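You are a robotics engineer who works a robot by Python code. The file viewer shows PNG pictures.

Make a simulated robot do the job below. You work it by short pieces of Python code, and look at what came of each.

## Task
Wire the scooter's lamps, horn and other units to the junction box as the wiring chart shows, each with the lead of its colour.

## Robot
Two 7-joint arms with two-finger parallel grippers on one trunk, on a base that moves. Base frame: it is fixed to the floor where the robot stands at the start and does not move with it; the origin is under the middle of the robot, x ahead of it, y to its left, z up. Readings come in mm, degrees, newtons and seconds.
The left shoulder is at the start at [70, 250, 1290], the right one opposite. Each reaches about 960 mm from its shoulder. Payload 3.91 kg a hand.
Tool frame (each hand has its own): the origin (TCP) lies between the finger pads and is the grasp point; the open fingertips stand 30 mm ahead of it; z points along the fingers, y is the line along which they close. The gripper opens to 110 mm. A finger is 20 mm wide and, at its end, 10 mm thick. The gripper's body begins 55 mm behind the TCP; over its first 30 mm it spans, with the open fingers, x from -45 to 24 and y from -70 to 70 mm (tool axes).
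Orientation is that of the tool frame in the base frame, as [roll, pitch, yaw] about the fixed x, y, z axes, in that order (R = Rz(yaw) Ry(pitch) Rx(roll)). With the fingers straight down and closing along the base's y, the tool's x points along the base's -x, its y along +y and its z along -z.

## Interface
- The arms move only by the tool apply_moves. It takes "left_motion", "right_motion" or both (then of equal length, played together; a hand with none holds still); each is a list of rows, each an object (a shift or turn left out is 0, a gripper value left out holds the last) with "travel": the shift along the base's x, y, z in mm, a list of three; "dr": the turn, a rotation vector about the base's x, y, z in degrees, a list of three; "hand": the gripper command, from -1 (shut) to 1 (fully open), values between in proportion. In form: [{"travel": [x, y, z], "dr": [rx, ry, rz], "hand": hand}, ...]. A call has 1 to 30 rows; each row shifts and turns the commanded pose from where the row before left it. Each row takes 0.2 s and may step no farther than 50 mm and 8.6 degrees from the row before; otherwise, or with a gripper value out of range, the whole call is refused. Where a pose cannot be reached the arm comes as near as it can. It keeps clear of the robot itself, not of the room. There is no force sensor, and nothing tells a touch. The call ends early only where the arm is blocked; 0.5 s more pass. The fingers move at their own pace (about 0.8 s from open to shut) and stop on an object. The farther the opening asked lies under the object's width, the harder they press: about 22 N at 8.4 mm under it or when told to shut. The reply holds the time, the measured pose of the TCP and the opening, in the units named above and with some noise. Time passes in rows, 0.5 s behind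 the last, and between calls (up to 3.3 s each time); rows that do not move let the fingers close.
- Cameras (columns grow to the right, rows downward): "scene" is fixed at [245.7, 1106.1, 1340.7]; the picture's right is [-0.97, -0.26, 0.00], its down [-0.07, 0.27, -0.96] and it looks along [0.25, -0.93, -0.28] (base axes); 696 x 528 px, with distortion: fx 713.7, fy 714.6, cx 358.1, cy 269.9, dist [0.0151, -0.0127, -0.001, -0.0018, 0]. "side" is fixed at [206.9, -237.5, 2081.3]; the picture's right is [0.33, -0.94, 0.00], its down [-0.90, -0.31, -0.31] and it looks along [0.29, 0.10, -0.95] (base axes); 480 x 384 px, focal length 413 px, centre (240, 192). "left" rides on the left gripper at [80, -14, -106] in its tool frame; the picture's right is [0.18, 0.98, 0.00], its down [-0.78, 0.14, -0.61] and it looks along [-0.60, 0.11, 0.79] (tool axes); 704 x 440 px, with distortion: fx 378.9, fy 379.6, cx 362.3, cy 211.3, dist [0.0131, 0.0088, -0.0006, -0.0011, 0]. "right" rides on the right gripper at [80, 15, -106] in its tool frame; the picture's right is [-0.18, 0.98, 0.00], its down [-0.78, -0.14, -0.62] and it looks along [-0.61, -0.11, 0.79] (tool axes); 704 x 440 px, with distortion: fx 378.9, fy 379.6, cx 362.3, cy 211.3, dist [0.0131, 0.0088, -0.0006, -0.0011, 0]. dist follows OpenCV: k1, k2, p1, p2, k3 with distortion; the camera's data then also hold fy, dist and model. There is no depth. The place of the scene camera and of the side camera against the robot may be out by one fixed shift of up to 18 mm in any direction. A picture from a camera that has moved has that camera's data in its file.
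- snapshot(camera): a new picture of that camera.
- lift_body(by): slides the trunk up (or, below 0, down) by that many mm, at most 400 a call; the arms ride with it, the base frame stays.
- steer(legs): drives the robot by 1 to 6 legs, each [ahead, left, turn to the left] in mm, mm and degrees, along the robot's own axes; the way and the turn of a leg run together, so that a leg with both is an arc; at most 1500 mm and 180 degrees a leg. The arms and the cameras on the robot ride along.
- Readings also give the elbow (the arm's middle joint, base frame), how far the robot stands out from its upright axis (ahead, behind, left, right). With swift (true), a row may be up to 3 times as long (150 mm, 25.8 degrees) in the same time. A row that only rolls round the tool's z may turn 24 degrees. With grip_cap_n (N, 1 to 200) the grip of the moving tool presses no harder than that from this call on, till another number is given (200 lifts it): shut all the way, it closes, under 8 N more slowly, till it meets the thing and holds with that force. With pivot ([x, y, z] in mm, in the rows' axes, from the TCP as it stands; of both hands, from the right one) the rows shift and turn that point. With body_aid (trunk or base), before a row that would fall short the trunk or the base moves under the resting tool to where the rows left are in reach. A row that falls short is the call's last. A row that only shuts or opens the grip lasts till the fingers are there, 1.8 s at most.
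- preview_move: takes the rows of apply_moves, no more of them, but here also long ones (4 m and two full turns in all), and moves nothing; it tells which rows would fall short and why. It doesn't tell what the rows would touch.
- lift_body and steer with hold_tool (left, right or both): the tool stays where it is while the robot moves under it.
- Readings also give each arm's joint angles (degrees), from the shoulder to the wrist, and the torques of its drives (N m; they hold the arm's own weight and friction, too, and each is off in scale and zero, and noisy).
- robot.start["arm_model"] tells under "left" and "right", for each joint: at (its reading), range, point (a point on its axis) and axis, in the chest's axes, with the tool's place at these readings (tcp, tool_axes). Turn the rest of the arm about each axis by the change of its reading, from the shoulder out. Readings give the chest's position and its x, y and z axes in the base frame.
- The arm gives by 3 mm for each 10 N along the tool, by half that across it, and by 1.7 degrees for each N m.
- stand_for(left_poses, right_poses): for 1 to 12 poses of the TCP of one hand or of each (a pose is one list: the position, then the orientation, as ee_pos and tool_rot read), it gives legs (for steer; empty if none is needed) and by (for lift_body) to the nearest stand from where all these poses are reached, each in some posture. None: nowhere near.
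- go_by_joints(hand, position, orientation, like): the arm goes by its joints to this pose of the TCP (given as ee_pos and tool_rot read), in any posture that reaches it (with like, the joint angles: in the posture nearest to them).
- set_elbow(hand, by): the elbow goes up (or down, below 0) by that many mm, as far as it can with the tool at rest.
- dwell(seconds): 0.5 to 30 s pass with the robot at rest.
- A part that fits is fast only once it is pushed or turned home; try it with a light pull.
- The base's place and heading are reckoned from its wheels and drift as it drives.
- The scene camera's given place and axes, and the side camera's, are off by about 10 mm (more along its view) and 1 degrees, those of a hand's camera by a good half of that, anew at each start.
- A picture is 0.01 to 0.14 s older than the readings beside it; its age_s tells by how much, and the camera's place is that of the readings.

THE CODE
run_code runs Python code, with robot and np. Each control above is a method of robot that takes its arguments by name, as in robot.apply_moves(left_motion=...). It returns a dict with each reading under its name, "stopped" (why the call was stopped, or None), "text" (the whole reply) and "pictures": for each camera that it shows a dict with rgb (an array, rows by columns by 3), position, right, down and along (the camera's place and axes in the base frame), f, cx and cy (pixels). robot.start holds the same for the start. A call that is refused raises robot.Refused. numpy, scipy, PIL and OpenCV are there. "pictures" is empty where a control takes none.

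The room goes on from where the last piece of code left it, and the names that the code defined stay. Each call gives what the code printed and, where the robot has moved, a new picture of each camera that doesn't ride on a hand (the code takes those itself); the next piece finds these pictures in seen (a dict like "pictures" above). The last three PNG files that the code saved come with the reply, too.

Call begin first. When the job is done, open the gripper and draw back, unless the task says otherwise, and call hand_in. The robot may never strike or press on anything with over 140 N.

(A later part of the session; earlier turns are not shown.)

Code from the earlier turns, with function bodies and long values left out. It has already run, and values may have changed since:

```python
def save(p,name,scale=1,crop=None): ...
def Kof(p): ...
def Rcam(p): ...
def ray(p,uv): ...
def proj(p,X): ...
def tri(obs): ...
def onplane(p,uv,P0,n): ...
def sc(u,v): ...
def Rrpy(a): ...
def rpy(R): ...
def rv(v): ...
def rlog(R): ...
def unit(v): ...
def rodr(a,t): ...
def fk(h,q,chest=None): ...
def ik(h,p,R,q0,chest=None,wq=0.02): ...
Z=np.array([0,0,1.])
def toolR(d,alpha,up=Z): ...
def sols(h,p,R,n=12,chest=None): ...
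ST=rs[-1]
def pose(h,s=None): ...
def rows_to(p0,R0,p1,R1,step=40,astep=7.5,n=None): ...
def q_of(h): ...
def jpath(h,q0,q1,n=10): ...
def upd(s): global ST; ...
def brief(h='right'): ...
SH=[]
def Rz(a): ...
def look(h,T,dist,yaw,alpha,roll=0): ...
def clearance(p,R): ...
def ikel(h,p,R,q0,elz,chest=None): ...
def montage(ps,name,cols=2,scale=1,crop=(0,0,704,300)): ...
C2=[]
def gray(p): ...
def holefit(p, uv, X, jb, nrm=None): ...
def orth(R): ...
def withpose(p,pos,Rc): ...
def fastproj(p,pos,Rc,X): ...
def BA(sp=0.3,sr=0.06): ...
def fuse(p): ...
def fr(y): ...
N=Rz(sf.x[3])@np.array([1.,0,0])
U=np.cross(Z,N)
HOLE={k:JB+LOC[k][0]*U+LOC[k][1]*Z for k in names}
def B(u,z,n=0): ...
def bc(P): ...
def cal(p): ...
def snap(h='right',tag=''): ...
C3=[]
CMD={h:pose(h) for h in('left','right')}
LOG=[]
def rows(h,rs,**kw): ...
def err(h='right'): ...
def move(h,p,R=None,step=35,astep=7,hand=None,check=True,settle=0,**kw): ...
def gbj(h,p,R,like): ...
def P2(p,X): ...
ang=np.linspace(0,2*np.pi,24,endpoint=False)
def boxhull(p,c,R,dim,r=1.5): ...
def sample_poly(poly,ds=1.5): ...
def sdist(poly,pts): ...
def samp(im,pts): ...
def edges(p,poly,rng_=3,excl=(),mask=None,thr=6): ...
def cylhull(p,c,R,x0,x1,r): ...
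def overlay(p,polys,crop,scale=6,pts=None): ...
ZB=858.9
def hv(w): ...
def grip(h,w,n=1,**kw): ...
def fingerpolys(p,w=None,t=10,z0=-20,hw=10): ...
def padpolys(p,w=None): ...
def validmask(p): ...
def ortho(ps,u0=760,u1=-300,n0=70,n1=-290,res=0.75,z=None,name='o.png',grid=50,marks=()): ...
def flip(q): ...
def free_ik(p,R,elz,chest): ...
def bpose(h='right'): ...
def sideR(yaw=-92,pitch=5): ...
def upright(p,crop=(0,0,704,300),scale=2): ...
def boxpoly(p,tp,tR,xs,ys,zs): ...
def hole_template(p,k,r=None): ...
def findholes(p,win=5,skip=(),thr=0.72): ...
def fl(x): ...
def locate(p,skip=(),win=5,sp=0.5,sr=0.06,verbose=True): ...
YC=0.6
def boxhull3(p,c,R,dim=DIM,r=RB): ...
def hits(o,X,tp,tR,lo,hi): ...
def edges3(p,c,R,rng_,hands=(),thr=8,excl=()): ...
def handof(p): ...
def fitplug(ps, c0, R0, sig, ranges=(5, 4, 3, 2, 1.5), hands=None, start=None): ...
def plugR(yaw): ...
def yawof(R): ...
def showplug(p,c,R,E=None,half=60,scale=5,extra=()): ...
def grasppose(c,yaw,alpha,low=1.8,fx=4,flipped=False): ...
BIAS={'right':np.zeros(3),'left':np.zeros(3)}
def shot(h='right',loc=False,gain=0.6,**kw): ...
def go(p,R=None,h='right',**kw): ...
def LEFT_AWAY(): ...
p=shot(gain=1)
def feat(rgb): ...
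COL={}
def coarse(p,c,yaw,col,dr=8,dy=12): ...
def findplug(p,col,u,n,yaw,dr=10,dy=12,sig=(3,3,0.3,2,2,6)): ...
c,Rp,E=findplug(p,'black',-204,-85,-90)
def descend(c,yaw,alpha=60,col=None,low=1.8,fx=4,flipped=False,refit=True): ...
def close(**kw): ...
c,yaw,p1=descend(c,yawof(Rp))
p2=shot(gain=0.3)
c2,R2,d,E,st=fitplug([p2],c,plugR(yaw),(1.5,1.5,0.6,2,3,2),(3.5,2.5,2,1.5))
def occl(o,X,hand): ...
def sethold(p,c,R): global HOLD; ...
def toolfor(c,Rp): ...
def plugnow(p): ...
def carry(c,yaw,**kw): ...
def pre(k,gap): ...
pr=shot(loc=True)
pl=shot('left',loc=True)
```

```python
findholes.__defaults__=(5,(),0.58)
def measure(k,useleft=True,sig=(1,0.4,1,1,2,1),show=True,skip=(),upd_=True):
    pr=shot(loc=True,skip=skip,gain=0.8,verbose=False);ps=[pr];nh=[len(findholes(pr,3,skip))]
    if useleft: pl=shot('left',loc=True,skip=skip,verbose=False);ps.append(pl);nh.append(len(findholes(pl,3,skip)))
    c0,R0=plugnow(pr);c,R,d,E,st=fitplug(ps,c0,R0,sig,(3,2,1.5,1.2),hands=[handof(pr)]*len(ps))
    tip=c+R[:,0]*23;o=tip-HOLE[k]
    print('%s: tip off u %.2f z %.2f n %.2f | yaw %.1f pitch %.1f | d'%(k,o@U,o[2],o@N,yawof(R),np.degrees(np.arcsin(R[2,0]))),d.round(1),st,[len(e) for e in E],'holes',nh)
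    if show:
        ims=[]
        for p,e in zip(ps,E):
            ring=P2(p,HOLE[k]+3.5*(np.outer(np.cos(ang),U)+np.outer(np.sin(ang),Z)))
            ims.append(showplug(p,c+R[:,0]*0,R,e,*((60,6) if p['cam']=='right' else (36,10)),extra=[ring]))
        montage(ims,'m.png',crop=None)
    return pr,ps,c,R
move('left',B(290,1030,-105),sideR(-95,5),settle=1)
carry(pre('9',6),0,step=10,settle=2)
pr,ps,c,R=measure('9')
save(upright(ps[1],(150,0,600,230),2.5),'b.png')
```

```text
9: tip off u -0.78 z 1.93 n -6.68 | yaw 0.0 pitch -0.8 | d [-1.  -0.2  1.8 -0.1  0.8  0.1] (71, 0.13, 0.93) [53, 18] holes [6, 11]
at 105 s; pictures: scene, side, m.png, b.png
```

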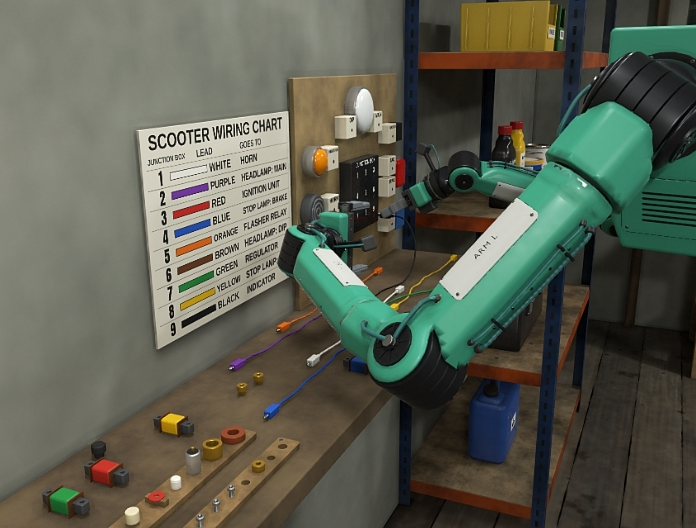

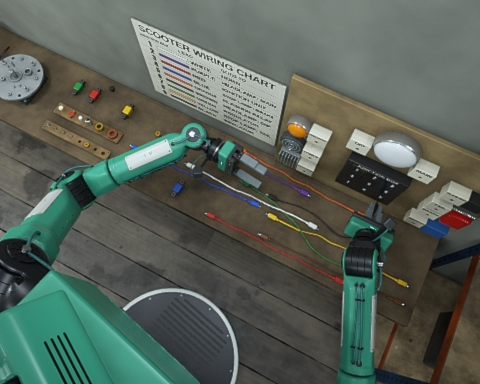

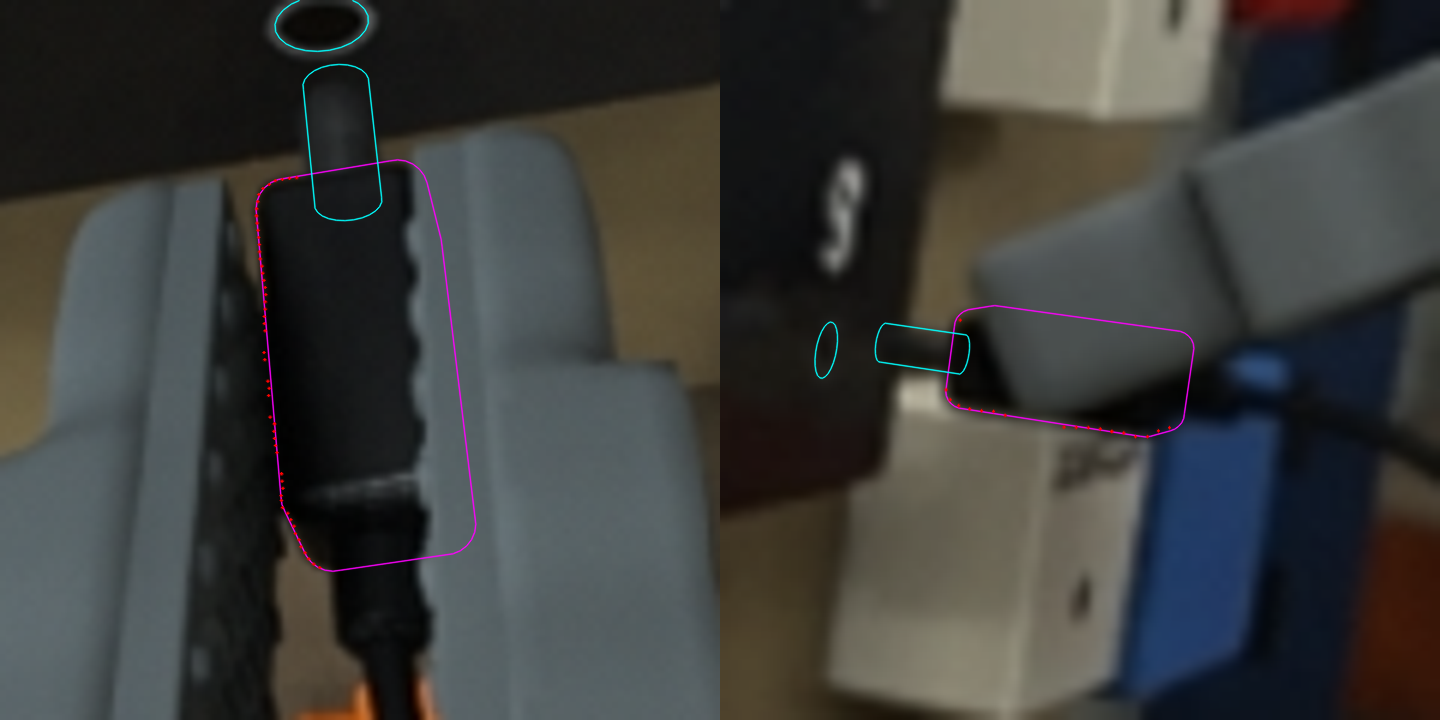

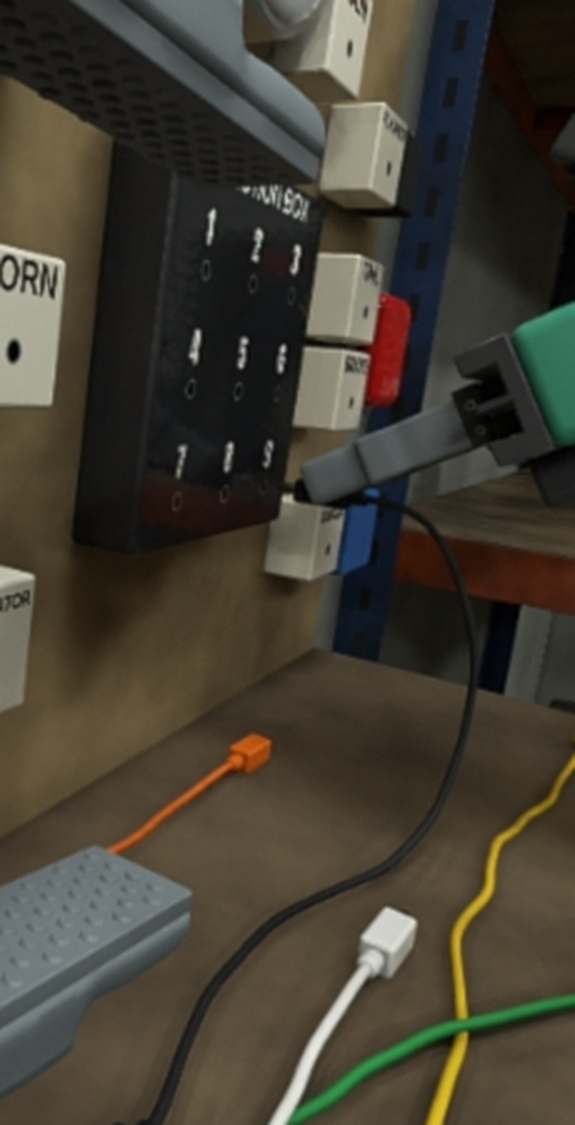

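```python
def nudge(v,step=3,settle=2,dr=None):
    p,R=CMD['right'];return move('right',p+np.array(v),R if dr is None else rv(dr)@R,step=step,settle=settle)
def correct(k,pr,c,R,gap,rot=True):
    # move so that the measured pin tip comes to the hole axis at the given gap
    tip=c+23*R[:,0];w=np.degrees(np.cross(R[:,0],N)) if rot else np.zeros(3)
    if np.linalg.norm(w)<1.0: w=np.zeros(3)
    v=HOLE[k]-N*gap-tip+(rv(w)@(pr['tp']-tip)-(pr['tp']-tip));nudge(v,dr=w,step=4)
sethold(pr,c,R)
correct('9',pr,c,R,3);pr,ps,c,R=measure('9')
o=c+23*R[:,0]-HOLE['9']
if np.hypot(o@U,o[2])>0.4: correct('9',pr,c,R,3);pr,ps,c,R=measure('9')
print(ST['right_joint torques'])
nudge(N*8,step=2);pr,ps,c,R=measure('9');print(ST['right_joint torques'],bc(pr['tp'])-bc(CMD['right'][0]))
```

```text
hold [-5.58  0.79 27.91] pitch 60.6
move err [ 0.1  3.5 -0.2 -0.   0.  -0.1]
9: tip off u 0.86 z -0.40 n -2.93 | yaw -0.1 pitch -0.8 | d [ 0.1 -0.2 -0.1 -0.1 -0.1 -0.1] (67, 0.13, 0.87) [49, 18] holes [6, 11]
9: tip off u -0.29 z 0.10 n -3.10 | yaw -0.1 pitch -0.7 | d [ 0.1 -0.2 -0.1 -0.4 -0.1 -0. ] (66, 0.16, 0.88) [48, 18] holes [6, 11]
[20.07, 5.75, 7.1, 7.17, -0.36, 0.64, 0.07]
9: tip off u 0.26 z -0.49 n 3.33 | yaw 1.1 pitch -2.8 | d [-0.3 -0.2 -0.2 -0.5  1.6  1. ] (63, 0.25, 0.87) [46, 17] holes [4, 11]
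[22.41, 5.57, 8.89, 6.55, -0.81, 1.22, 0.11] [ 2.79 -0.03 -0.4 ]
at 109 s; pictures: scene, side, m.png
```

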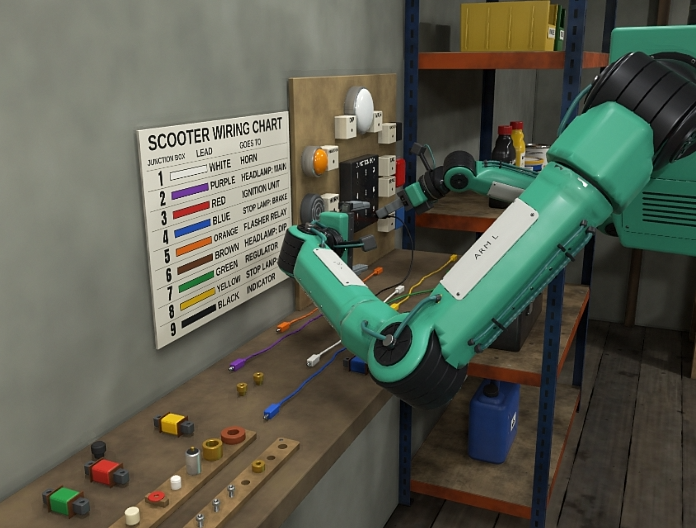

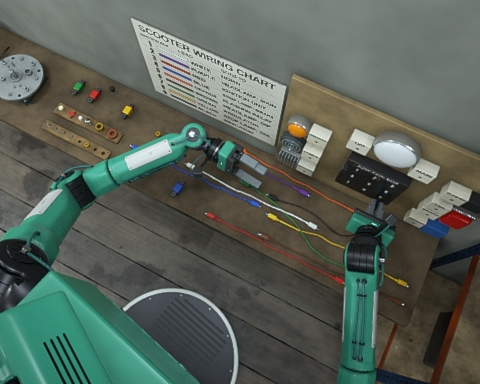

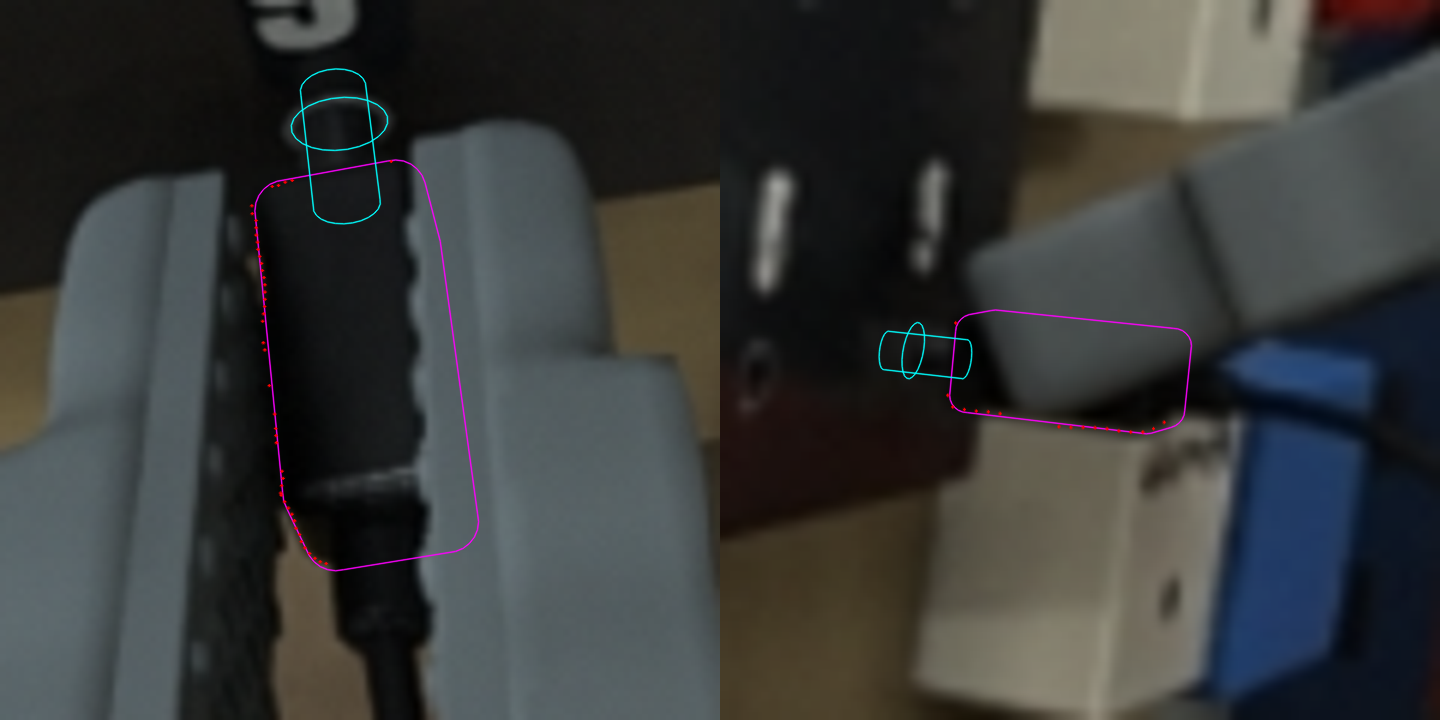

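```python
def tau(): return np.array(ST['right_joint torques'])
def force(t0):
    a,b,P,A=fk('right',q_of('right'));J=np.array([np.cross(A[i],(a+b[:,2]*30-P[i]))/1000 for i in range(7)]);w=np.array([1,1,1,1,3,3,3.])
    F=np.linalg.lstsq(J*w[:,None],(tau()-t0)*w,rcond=None)[0];return np.array([F@U,F[2],F@N]).round(1)
t0=np.array([20.07, 5.75, 7.1, 7.17, -0.36, 0.64, 0.07]);print(force(t0))
for i in range(3):
    nudge(N*3,step=1.5);pr,ps,c,R=measure('9');print('   F(u,z,n)',force(t0),'lag',(bc(pr['tp'])-bc(CMD['right'][0])).round(1))
```

```text
[-1.2  1.   5.9]
9: tip off u 0.16 z 0.04 n 5.27 | yaw 0.4 pitch -1.6 | d [ 0.5 -0.  -0.1  0.4  0.6  0.4] (63, 0.21, 0.81) [45, 18] holes [4, 10]
   F(u,z,n) [-1.2  0.5  7.7] lag [ 2.9 -0.2 -2.3]
move err [-4.4  2.6  0.   0.   0.3 -0.1]
9: tip off u 0.16 z -0.00 n 6.10 | yaw 0.8 pitch -2.3 | d [-0.  -0.1  0.1  0.1  1.1  0.7] (56, 0.16, 0.84) [39, 17] holes [3, 12]
   F(u,z,n) [-0.1  0.3 11. ] lag [ 2.8 -0.1 -3.9]
move err [-3.1  3.1 -1.2  0.   0.2 -0. ]
9: tip off u 0.36 z -0.53 n 9.73 | yaw 1.3 pitch -2.9 | d [-0.2 -0.1 -0.2 -0.5  1.9  1.4] (64, 0.19, 0.84) [48, 16] holes [3, 11]
   F(u,z,n) [-0.9 -0.3 10. ] lag [ 2.8 -0.1 -3.1]
at 111 s; pictures: scene, side, m.png
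```

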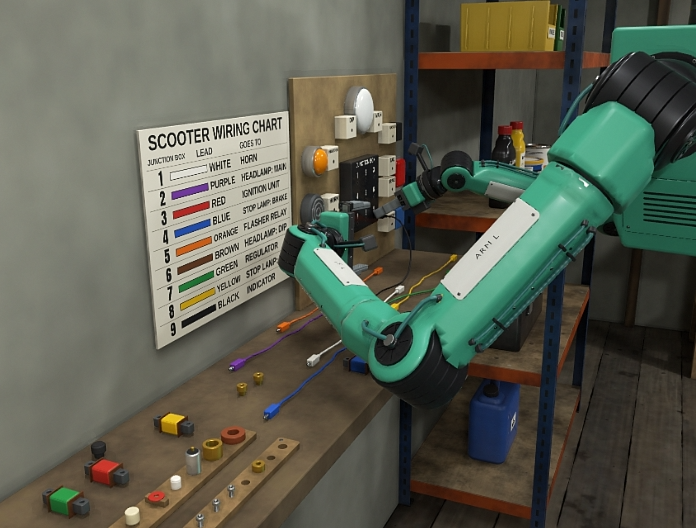

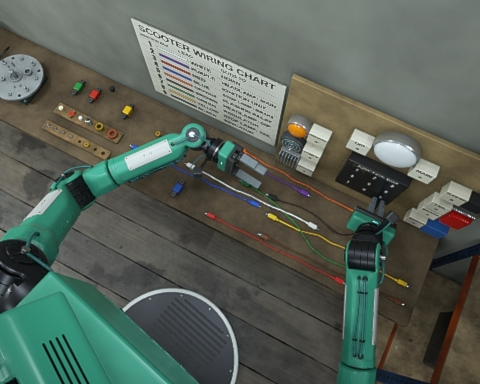

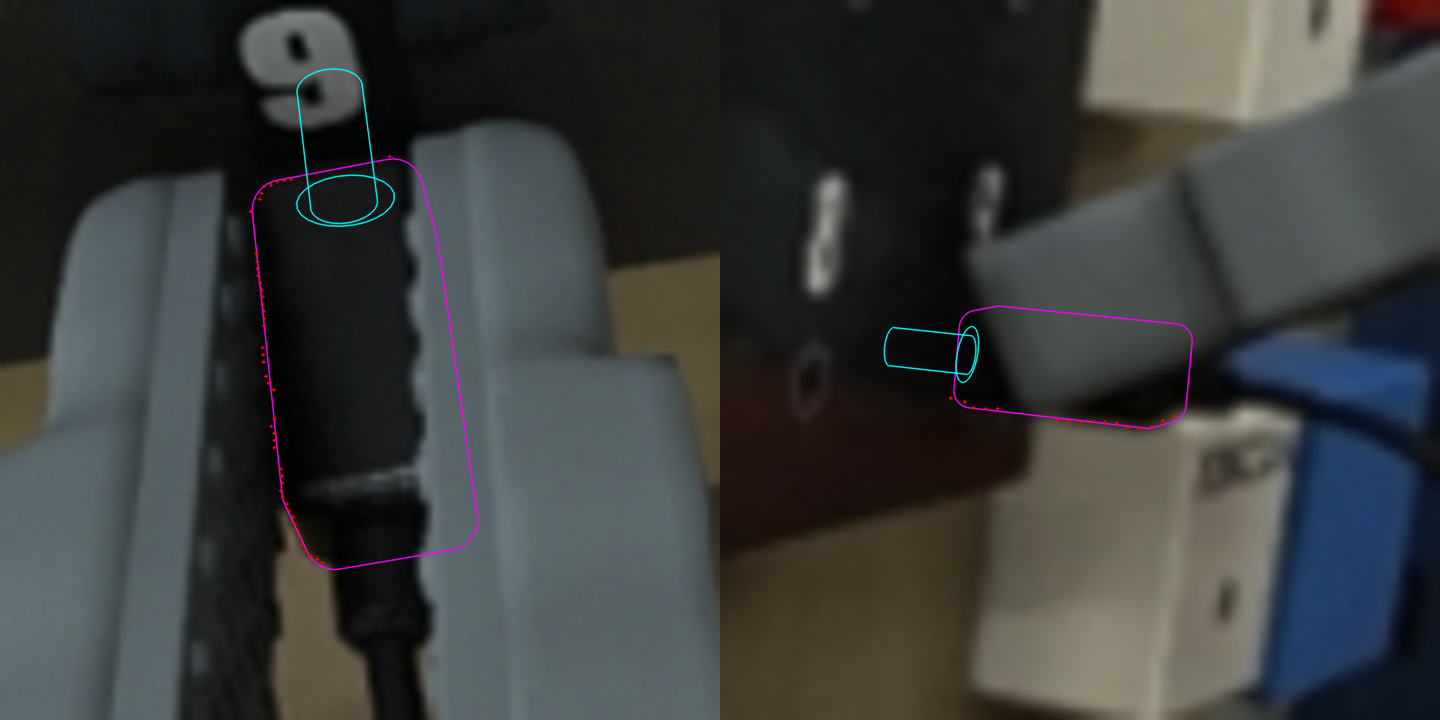

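```python
for dn in(2,-4.5,-2,4.5):
    nudge(N*dn,step=1.5);pr,ps,c,R=measure('9');print('   F(u,z,n)',force(t0),'lag',(bc(pr['tp'])-bc(CMD['right'][0])).round(1))
```

```text
move err [-5.   3.3 -1.2  0.   0.2 -0. ]
9: tip off u 0.47 z -0.52 n 9.89 | yaw 1.5 pitch -2.8 | d [-0.1 -0.  -0.2 -0.4  1.7  1.5] (63, 0.17, 0.89) [47, 16] holes [3, 10]
   F(u,z,n) [-1.3  0.3 12.2] lag [ 2.8 -0.2 -5. ]
9: tip off u 0.37 z -0.18 n 10.28 | yaw 1.0 pitch -1.8 | d [ 0.4  0.1 -0.2  0.3  0.8  1. ] (61, 0.2, 0.89) [46, 15] holes [3, 10]
   F(u,z,n) [-0.5 -0.1  6.1] lag [ 2.8 -0.2 -0.7]
9: tip off u 0.37 z -0.21 n 10.10 | yaw 1.1 pitch -1.8 | d [ 0.1  0.  -0.2  0.   1.   1.1] (60, 0.17, 0.9) [44, 16] holes [3, 11]
   F(u,z,n) [ 0.8  0.1 -0.2] lag [ 2.9 -0.4  1.3]
move err [-3.1  3.1 -1.3  0.   0.2 -0. ]
9: tip off u 0.41 z -0.32 n 9.94 | yaw 1.3 pitch -2.4 | d [ 0.1  0.  -0.2 -0.2  1.3  1.3] (60, 0.18, 0.9) [44, 16] holes [3, 11]
   F(u,z,n) [-0.1 -0.3 10.1] lag [ 2.8 -0.2 -3.2]
at 116 s; pictures: scene, side, m.png
```

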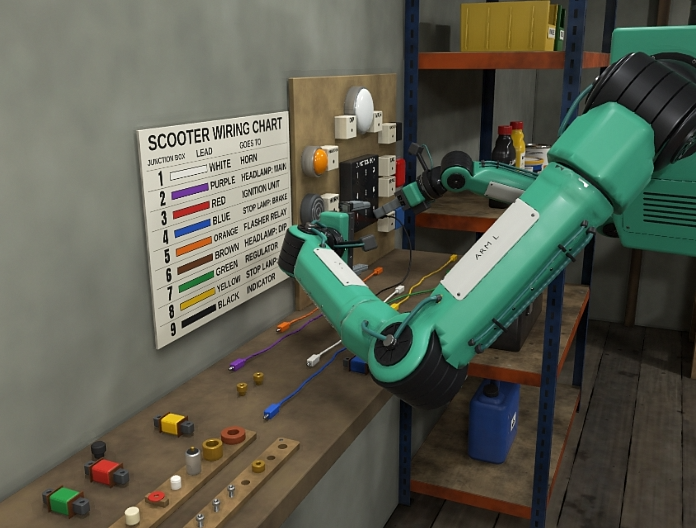

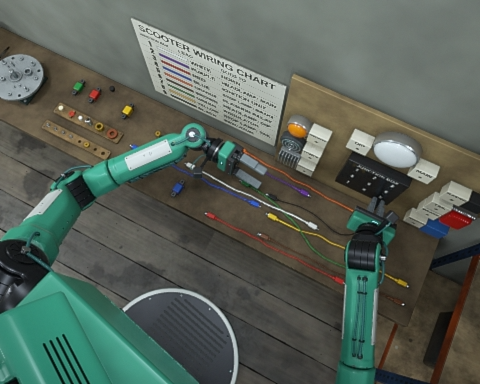

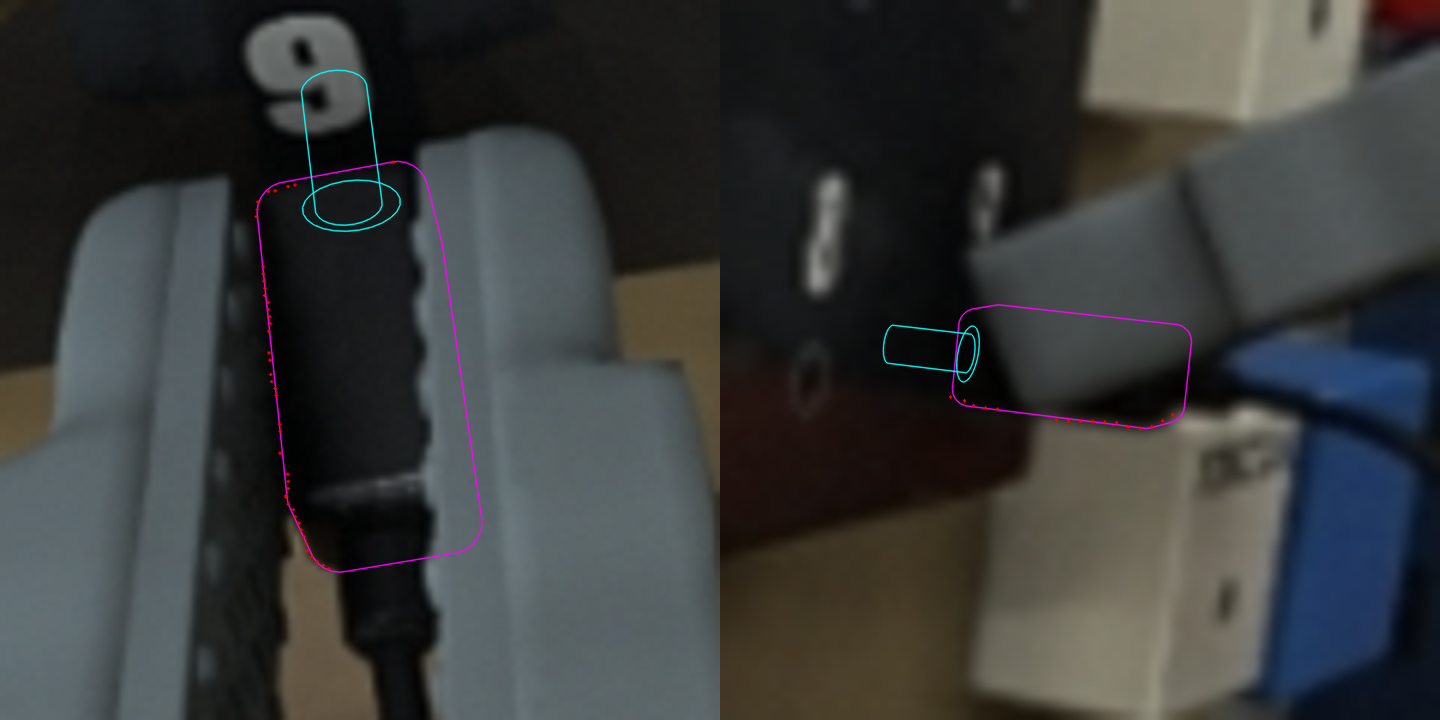

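```python
for dn in(-6.2,5.5):
    nudge(N*dn,step=2);pr,ps,c,R=measure('9',show=False);print('   F(u,z,n)',force(t0),'lag',(bc(pr['tp'])-bc(CMD['right'][0])).round(1))
nudge(-N*2,settle=0)
grip('right',22);nudge(-N*12+Z*14,step=8,settle=0);nudge(-N*25+Z*25,step=15)
pr=shot(loc=True,gain=1);pl=shot('left',loc=True)
def checkseated(k,ps,roll=0,show=True):
    c,R,d,E,st=fitplug(ps,HOLE[k]-13*N,plugR(0)@rv([roll,0,0]),(3,0.6,0.6,6,2,2),(3.5,2.5,2,1.5),hands=[handof(p) for p in ps])
    print(k,'seat gap %.2f'%(-d[0]),'d',d.round(1),st)
    return [showplug(p,c,R,e,*((45,8) if p['cam']=='right' else (36,10))) for p,e in zip(ps,E)]
montage(checkseated('9',[pr,pl]),'m.png',crop=None);save(upright(pl),'b.png')
```

```text
move err [ 3.   2.3 -1.5 -0.1 -0.2  0.1]
9: tip off u 0.52 z -0.20 n 9.78 | yaw 1.6 pitch -1.6 | d [-0.2 -0.  -0.2 -0.4  1.   1.6] (64, 0.22, 0.89) [48, 16] holes [3, 11]
   F(u,z,n) [-0.6 -0.2 -2.1] lag [ 2.8 -0.5  3. ]
move err [-2.4  3.1 -1.3 -0.   0.1 -0.1]
9: tip off u 0.43 z -0.25 n 10.10 | yaw 1.2 pitch -1.9 | d [ 0.1  0.  -0.2  0.1  1.   1.3] (62, 0.17, 0.87) [45, 17] holes [3, 11]
   F(u,z,n) [ 1.  -1.8  9.7] lag [ 2.9 -0.3 -2.5]
locate {'5': 0.08, '6': 0.02, 'ign': 0.08} shift [ 0.27 -0.28  0.55  0.06  0.01 -0.07]
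locate {'1': 0.09, '2': 0.06, '3': 0.16, '4': 0.09, '5': 0.07, '6': 0.08, '7': 0.04, '8': 0.07, 'horn': 0.09, 'main': 0.09, 'reg': 0.17} shift [ 0.14 -0.32  1.04  0.02  0.    0.02]
9 seat gap -0.37 d [0.4 0.3 0.  3.3 1.9 0. ] (109, 0.3, 0.71)
at 122 s; pictures: scene, side, m.png, b.png
```

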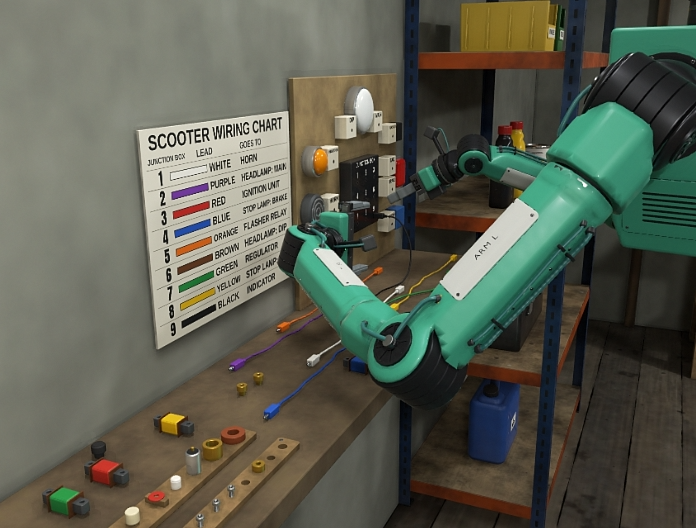

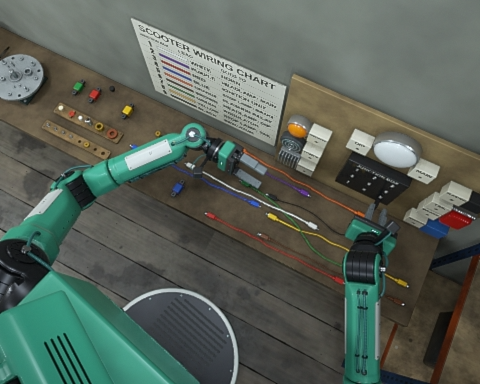

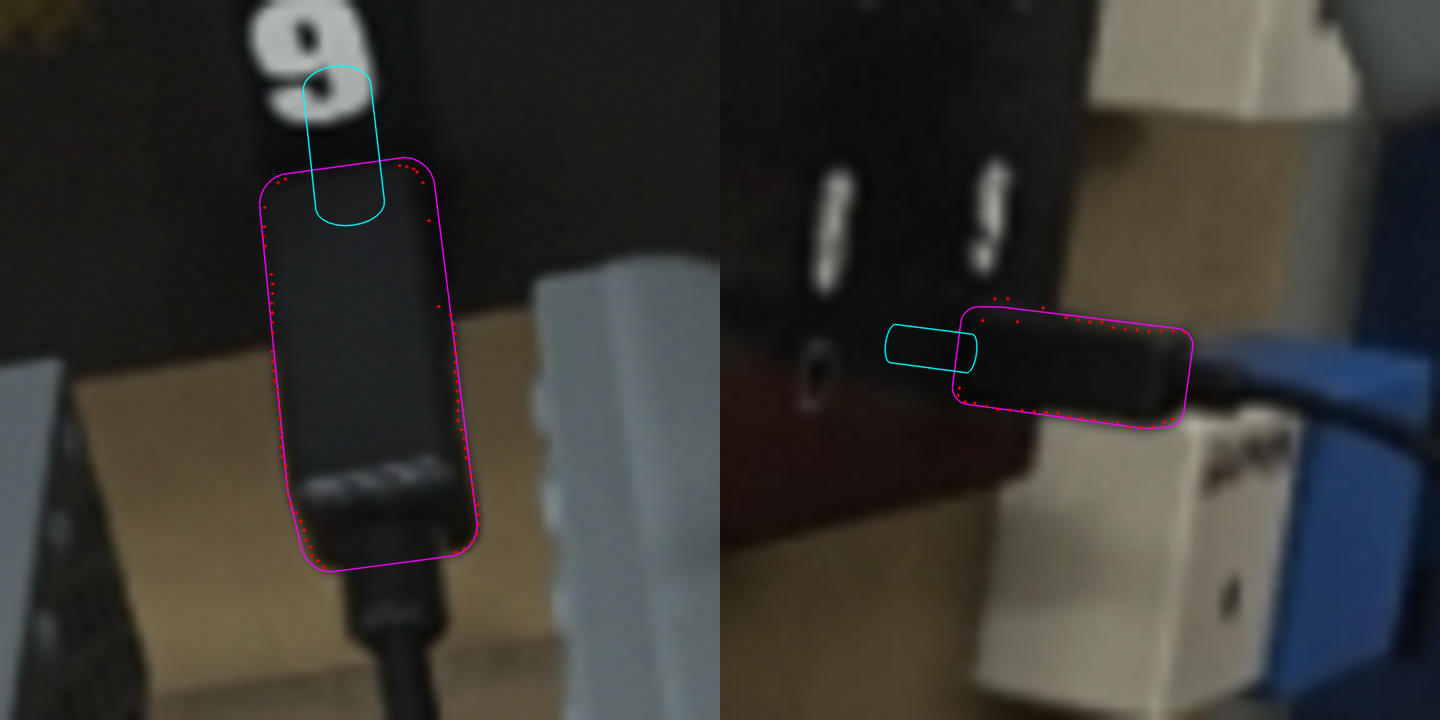

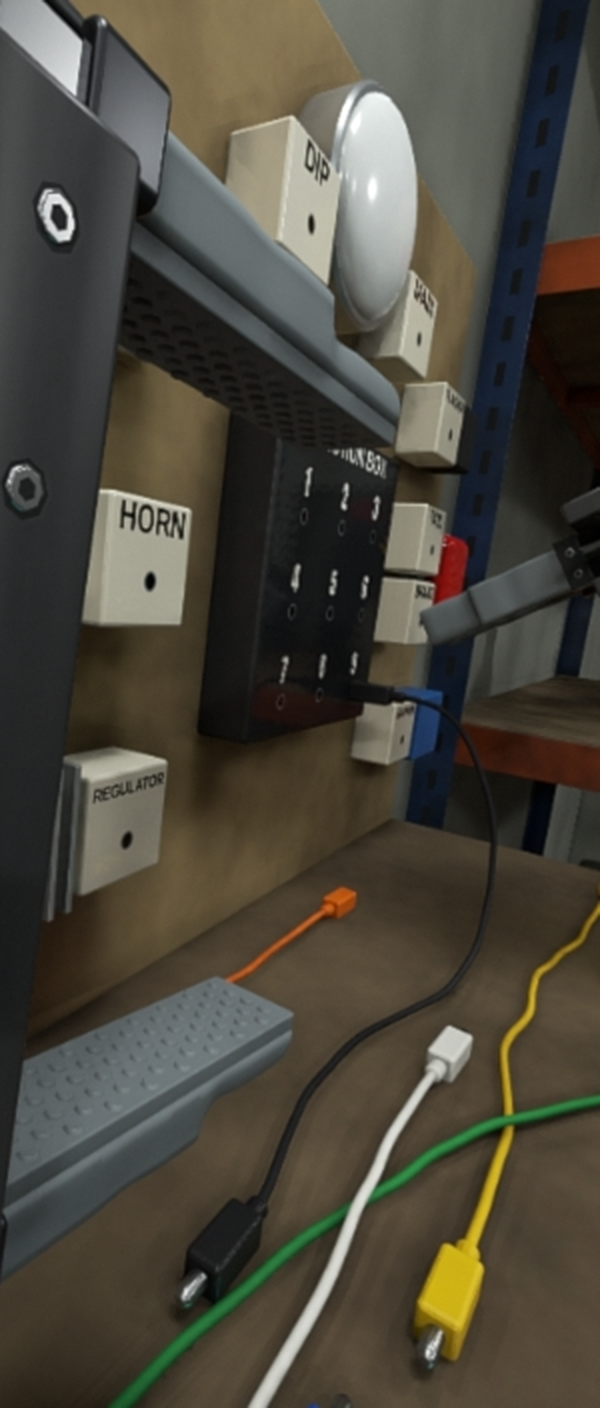

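```python
DONE={'9':'black'}
def move(h,p,R=None,step=35,astep=7,hand=None,check=True,settle=0,**kw):
    p0,R0=CMD[h];R=R0 if R is None else R;p=np.array(p,float)
    rs=rows_to(p0,R0,p,R,step,astep)
    if hand is not None: rs[0]['hand']=hand
    if check and len(rs)>2:
        pv=robot.preview_move(**{h+'_motion':[{'travel':(p-p0).tolist(),'dr':rlog(R@R0.T).tolist()}]})
        if 'every row is in reach' not in pv['text']:
            raise RuntimeError('preview: '+pv['text'])
    s=rows(h,rs+[{'travel':[0,0,0]}]*settle,**kw)
    e=err(h);LOG.append((h,e))
    if np.linalg.norm(e[:3]-BIAS[h])>5.5 or np.linalg.norm(e[3:])>1: print('move err',h,e.round(1))
    eb=bc(ST['right_elbow'])
    if np.hypot(eb[0]+380,eb[2]+410)<170: print('ELBOW NEAR POST',eb)
    return s
def vR(yaw,alpha=0): return toolR(Rz(yaw)@N,alpha)
LEFT_AWAY()
move('right',B(30,1070,-200),vR(-30,40));bpose()
move('right',B(120,1010,-190),vR(-90,0));bpose()
move('right',B(150,1000,-190),vR(-180,0));bpose()
move('right',B(200,980,-150),vR(-270,0),settle=1);bpose()
p=shot();save(p,'a.png',1.5)
```

```text
right cmd(u,z,n) [  30. 1070. -200.] err [ 2.2  2.5 -0.4 -0.5  0.1  0.3] w 22.2 q [  36.   26.  -39.  123.   10. -112. -122.] elb [-131. 1006. -514.]
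right cmd(u,z,n) [ 120. 1010. -190.] err [ 1.9  2.  -1.5 -0.3  0.1 -0. ] w 22.2 q [  58.   26.  -61.  101.   63. -107.  -38.] elb [-143. 1106. -429.]
right cmd(u,z,n) [ 150. 1000. -190.] err [ 0.7  3.7 -2.1  0.3  0.4 -0. ] w 22.2 q [  62.   25.  -69.  100.   67. -101.   56.] elb [-137. 1123. -413.]
right cmd(u,z,n) [ 200.  980. -150.] err [ 1.2  3.3 -1.   0.1 -0.1  0.2] w 22.2 q [  57.   14.  -63.   90.   57. -104.  141.] elb [ -68. 1087. -391.]
at 135 s; pictures: scene, side, a.png
```

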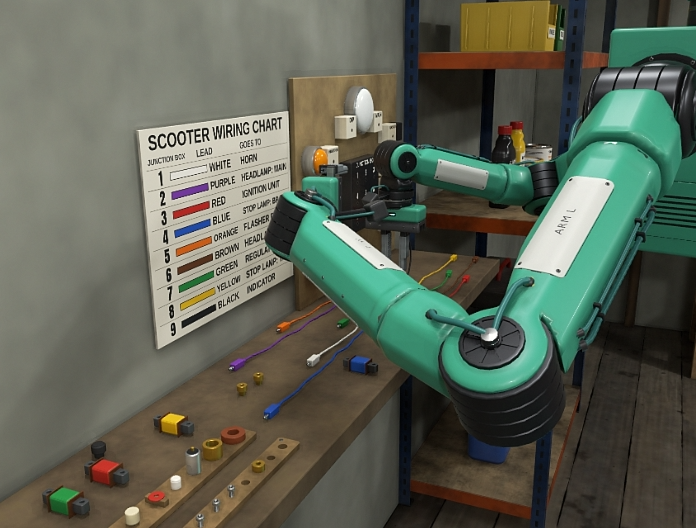

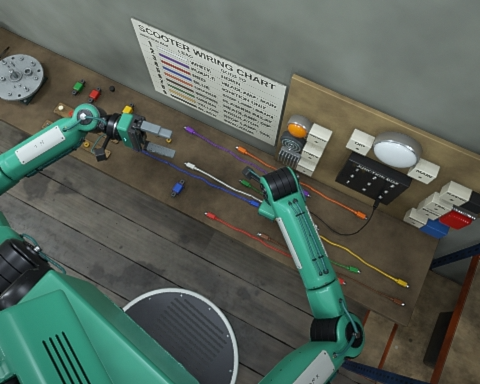

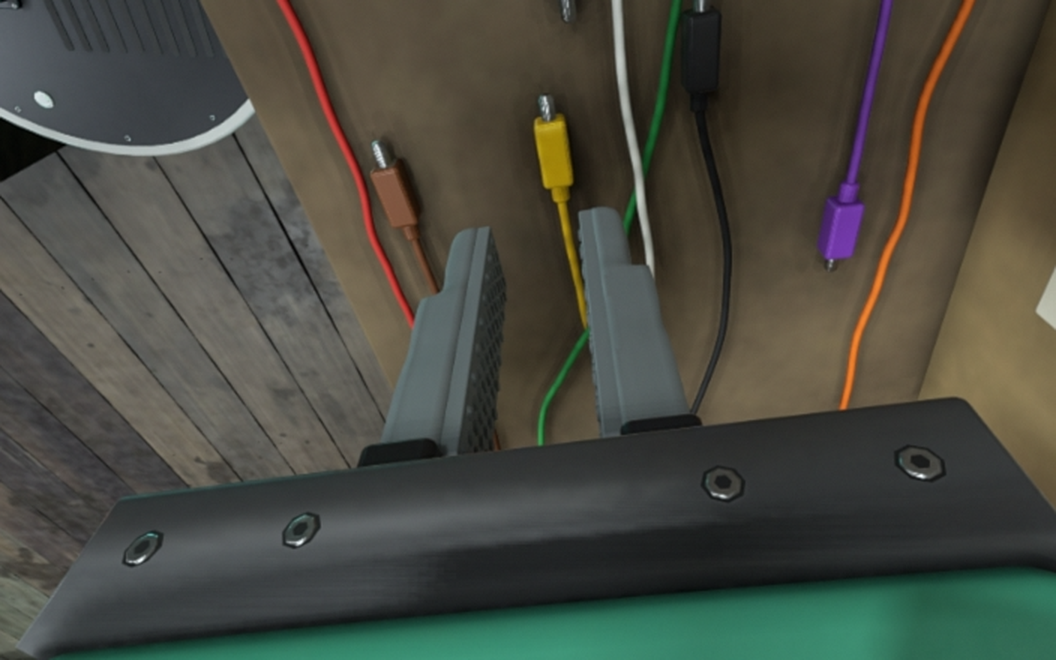

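```python
def px(p,u,v,s=1.5,h=9): return bc(onplane(p,(u/s,v/s),[0,0,ZB+h],Z))
def guess(p,rear,front,s=1.5):
    a=px(p,*rear,s);b=px(p,*front,s);return (a[0]+b[0])/2,(a[2]+b[2])/2,float(np.degrees(np.arctan2(b[0]-a[0],b[2]-a[2])))
gs=guess(p,(700,92),(702,12));print(gs)
c,Rp,E=findplug(p,'black',*gs,dr=6)
for pp in(p1,p2):
    q=dict(pp);locate(q,win=12,sp=2)
# height of the yellow plug from views with different arm postures
for nm,u,n,yw,pl_ in[('yellow',196,-144,90,[p,C3[0],C3[1]]),('purple',143,-28,-90,[p,C3[1],C2[-1]])]:
    c_,R_,_=findplug(pl_[0],nm,u,n,yw);r_=fitplug(pl_,c_,plugR(yawof(R_)),(3,3,3,0.3,0.3,3),(4,3,2,1.5));print(nm,bc(r_[0]),r_[4])
r_=fitplug([SH[p1['id']-2],C3[2],C3[1]],B(-203,ZB+6,-84.4),plugR(-90),(3,3,3,0.3,0.3,3),(4,3,2,1.5));print('black',bc(r_[0]),r_[4])
g,R=grasppose(c,yawof(Rp),0,6,0);go(g+Z*35,R,settle=1);p=shot();c,Rp,E=findplug(p,'black',bc(c)[0],bc(c)[2],yawof(Rp),dr=5);bpose()
save(showplug(p,c,Rp,E,half=80),'b.png')
```

```text
(np.float64(222.26901829786453), np.float64(-87.31230905189338), 88.19277700430189)
plug [224.4 865.  -89.9] yaw 77.0 d [ 0.7  0.8  0.1  4.  -0.6  0.8] (67, 0.32, 0.7)
no holes
no holes
plug [ 190.3  864.9 -144.6] yaw 88.8 d [ 1.2  1.7  0.  -1.1 -0.  -5.2] (70, 0.12, 0.8)
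yellow [ 196.17  866.4  -144.42] (139, 0.14, 0.92)
plug [139.8 864.8 -28.4] yaw -93.3 d [ 0.4 -0.  -0.1  1.9  0.5  0.7] (79, 0.14, 0.99)
purple [141.22 866.8  -29.39] (175, 0.39, 0.77)
black [-203.14  864.22  -84.44] (121, 0.18, 0.83)
plug [218.2 865.  -91.3] yaw 77.6 d [ 2.   0.7  0.1 -3.2  0.  -3.4] (64, 0.29, 0.69)
right cmd(u,z,n) [221.8 930.7 -91.5] err [ 0.2  3.7 -2.4  0.1 -0.   0.6] w 22.2 q [ 58.   6. -64.  72.  52. -97. 146.] elb [ -16. 1086. -374.]
at 136 s; pictures: scene, side, b.png
```

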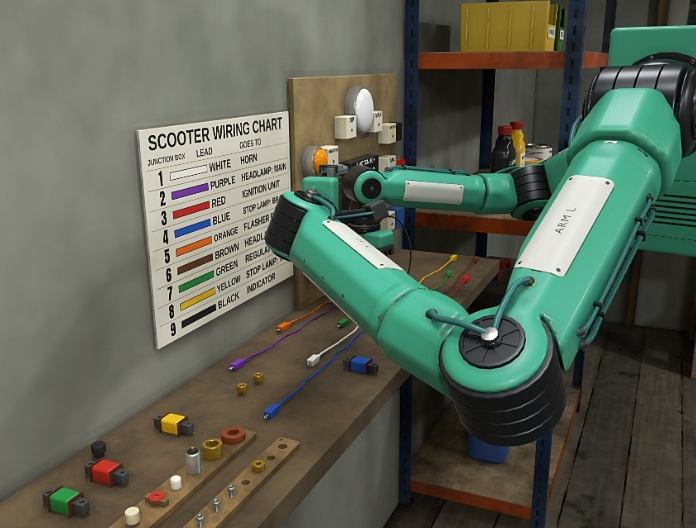

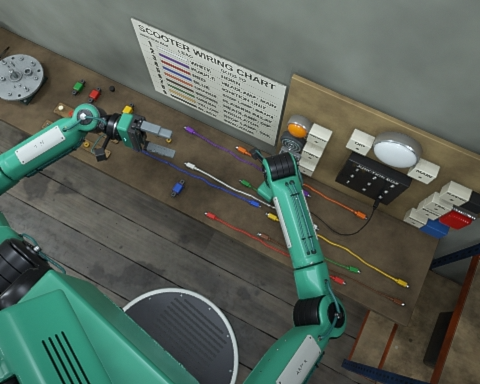

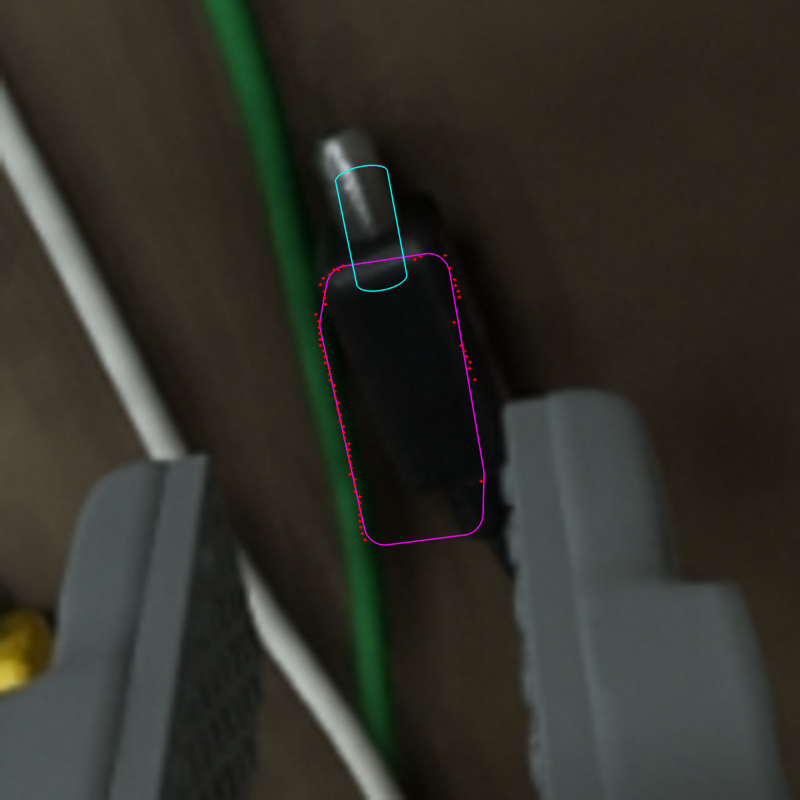

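```python
ZB=859.6
def unzoom(p,c,xy,half=80,scale=5):
    u,v=P2(p,c)[0];u=int(np.clip(u,half,704-half));v=int(np.clip(v,half,440-half));return (u-half+xy[0]/scale-0.4,v-half+xy[1]/scale-0.4)
fr2=unzoom(p,c,(385,262));re2=unzoom(p,c,(458,482))
a=px(p,*re2,1,12);b=px(p,*fr2,1,12);yaw=np.degrees(np.arctan2(b[0]-a[0],b[2]-a[2]));print(a,b,yaw)
c=B((a[0]+b[0])/2,ZB+6,(a[2]+b[2])/2);Rp=plugR(yaw)
def bright(im,g=0.6): return (255*(im/255.)**g).astype(np.uint8)
g,R=grasppose(c,yaw,0,5.5,0);go(g+Z*15,R,settle=1,step=12);p=shot()
save(bright(showplug(p,c,Rp,None,half=80,extra=padpolys(p))),'b.png')
```

```text
[211.66 871.6  -88.62] [235.   871.6  -86.45] 84.68255772324022
at 137 s; pictures: scene, side, b.png
```

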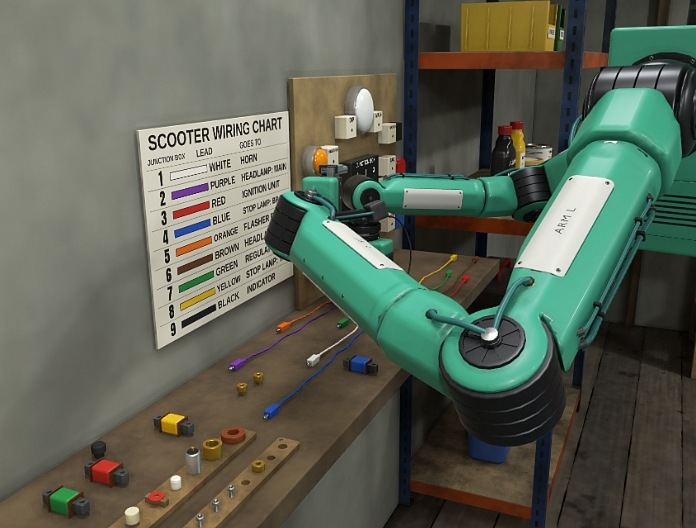

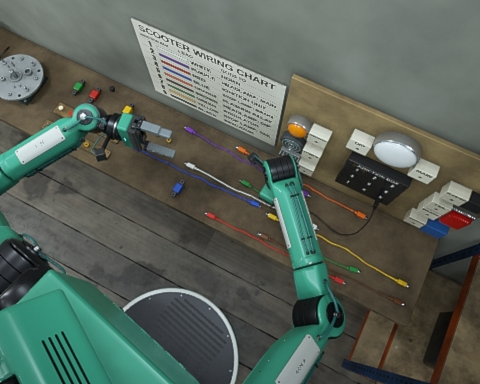

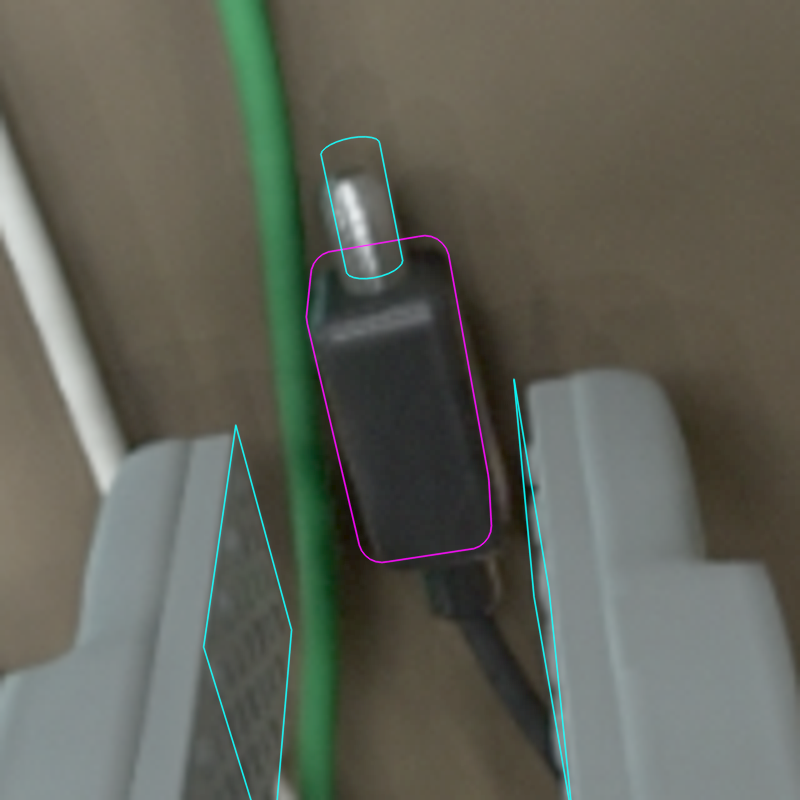

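```python
c=c-Rp[:,0]*1.2;g,R=grasppose(c,yaw,0,5.5,0);go(g,R,step=7,settle=1);close();p=shot(gain=0.3);sethold(p,c,Rp)
carry(c+Z*25-U*3,yaw,step=10,settle=1);p2=shot()
montage([bright(showplug(q,*plugnow(q),half=80)) for q in(p,p2)],'m.png',crop=None)
```

```text
width 10.9
hold [-0.69 -1.06 29.81] pitch 0.3
at 141 s; pictures: scene, side, m.png
```

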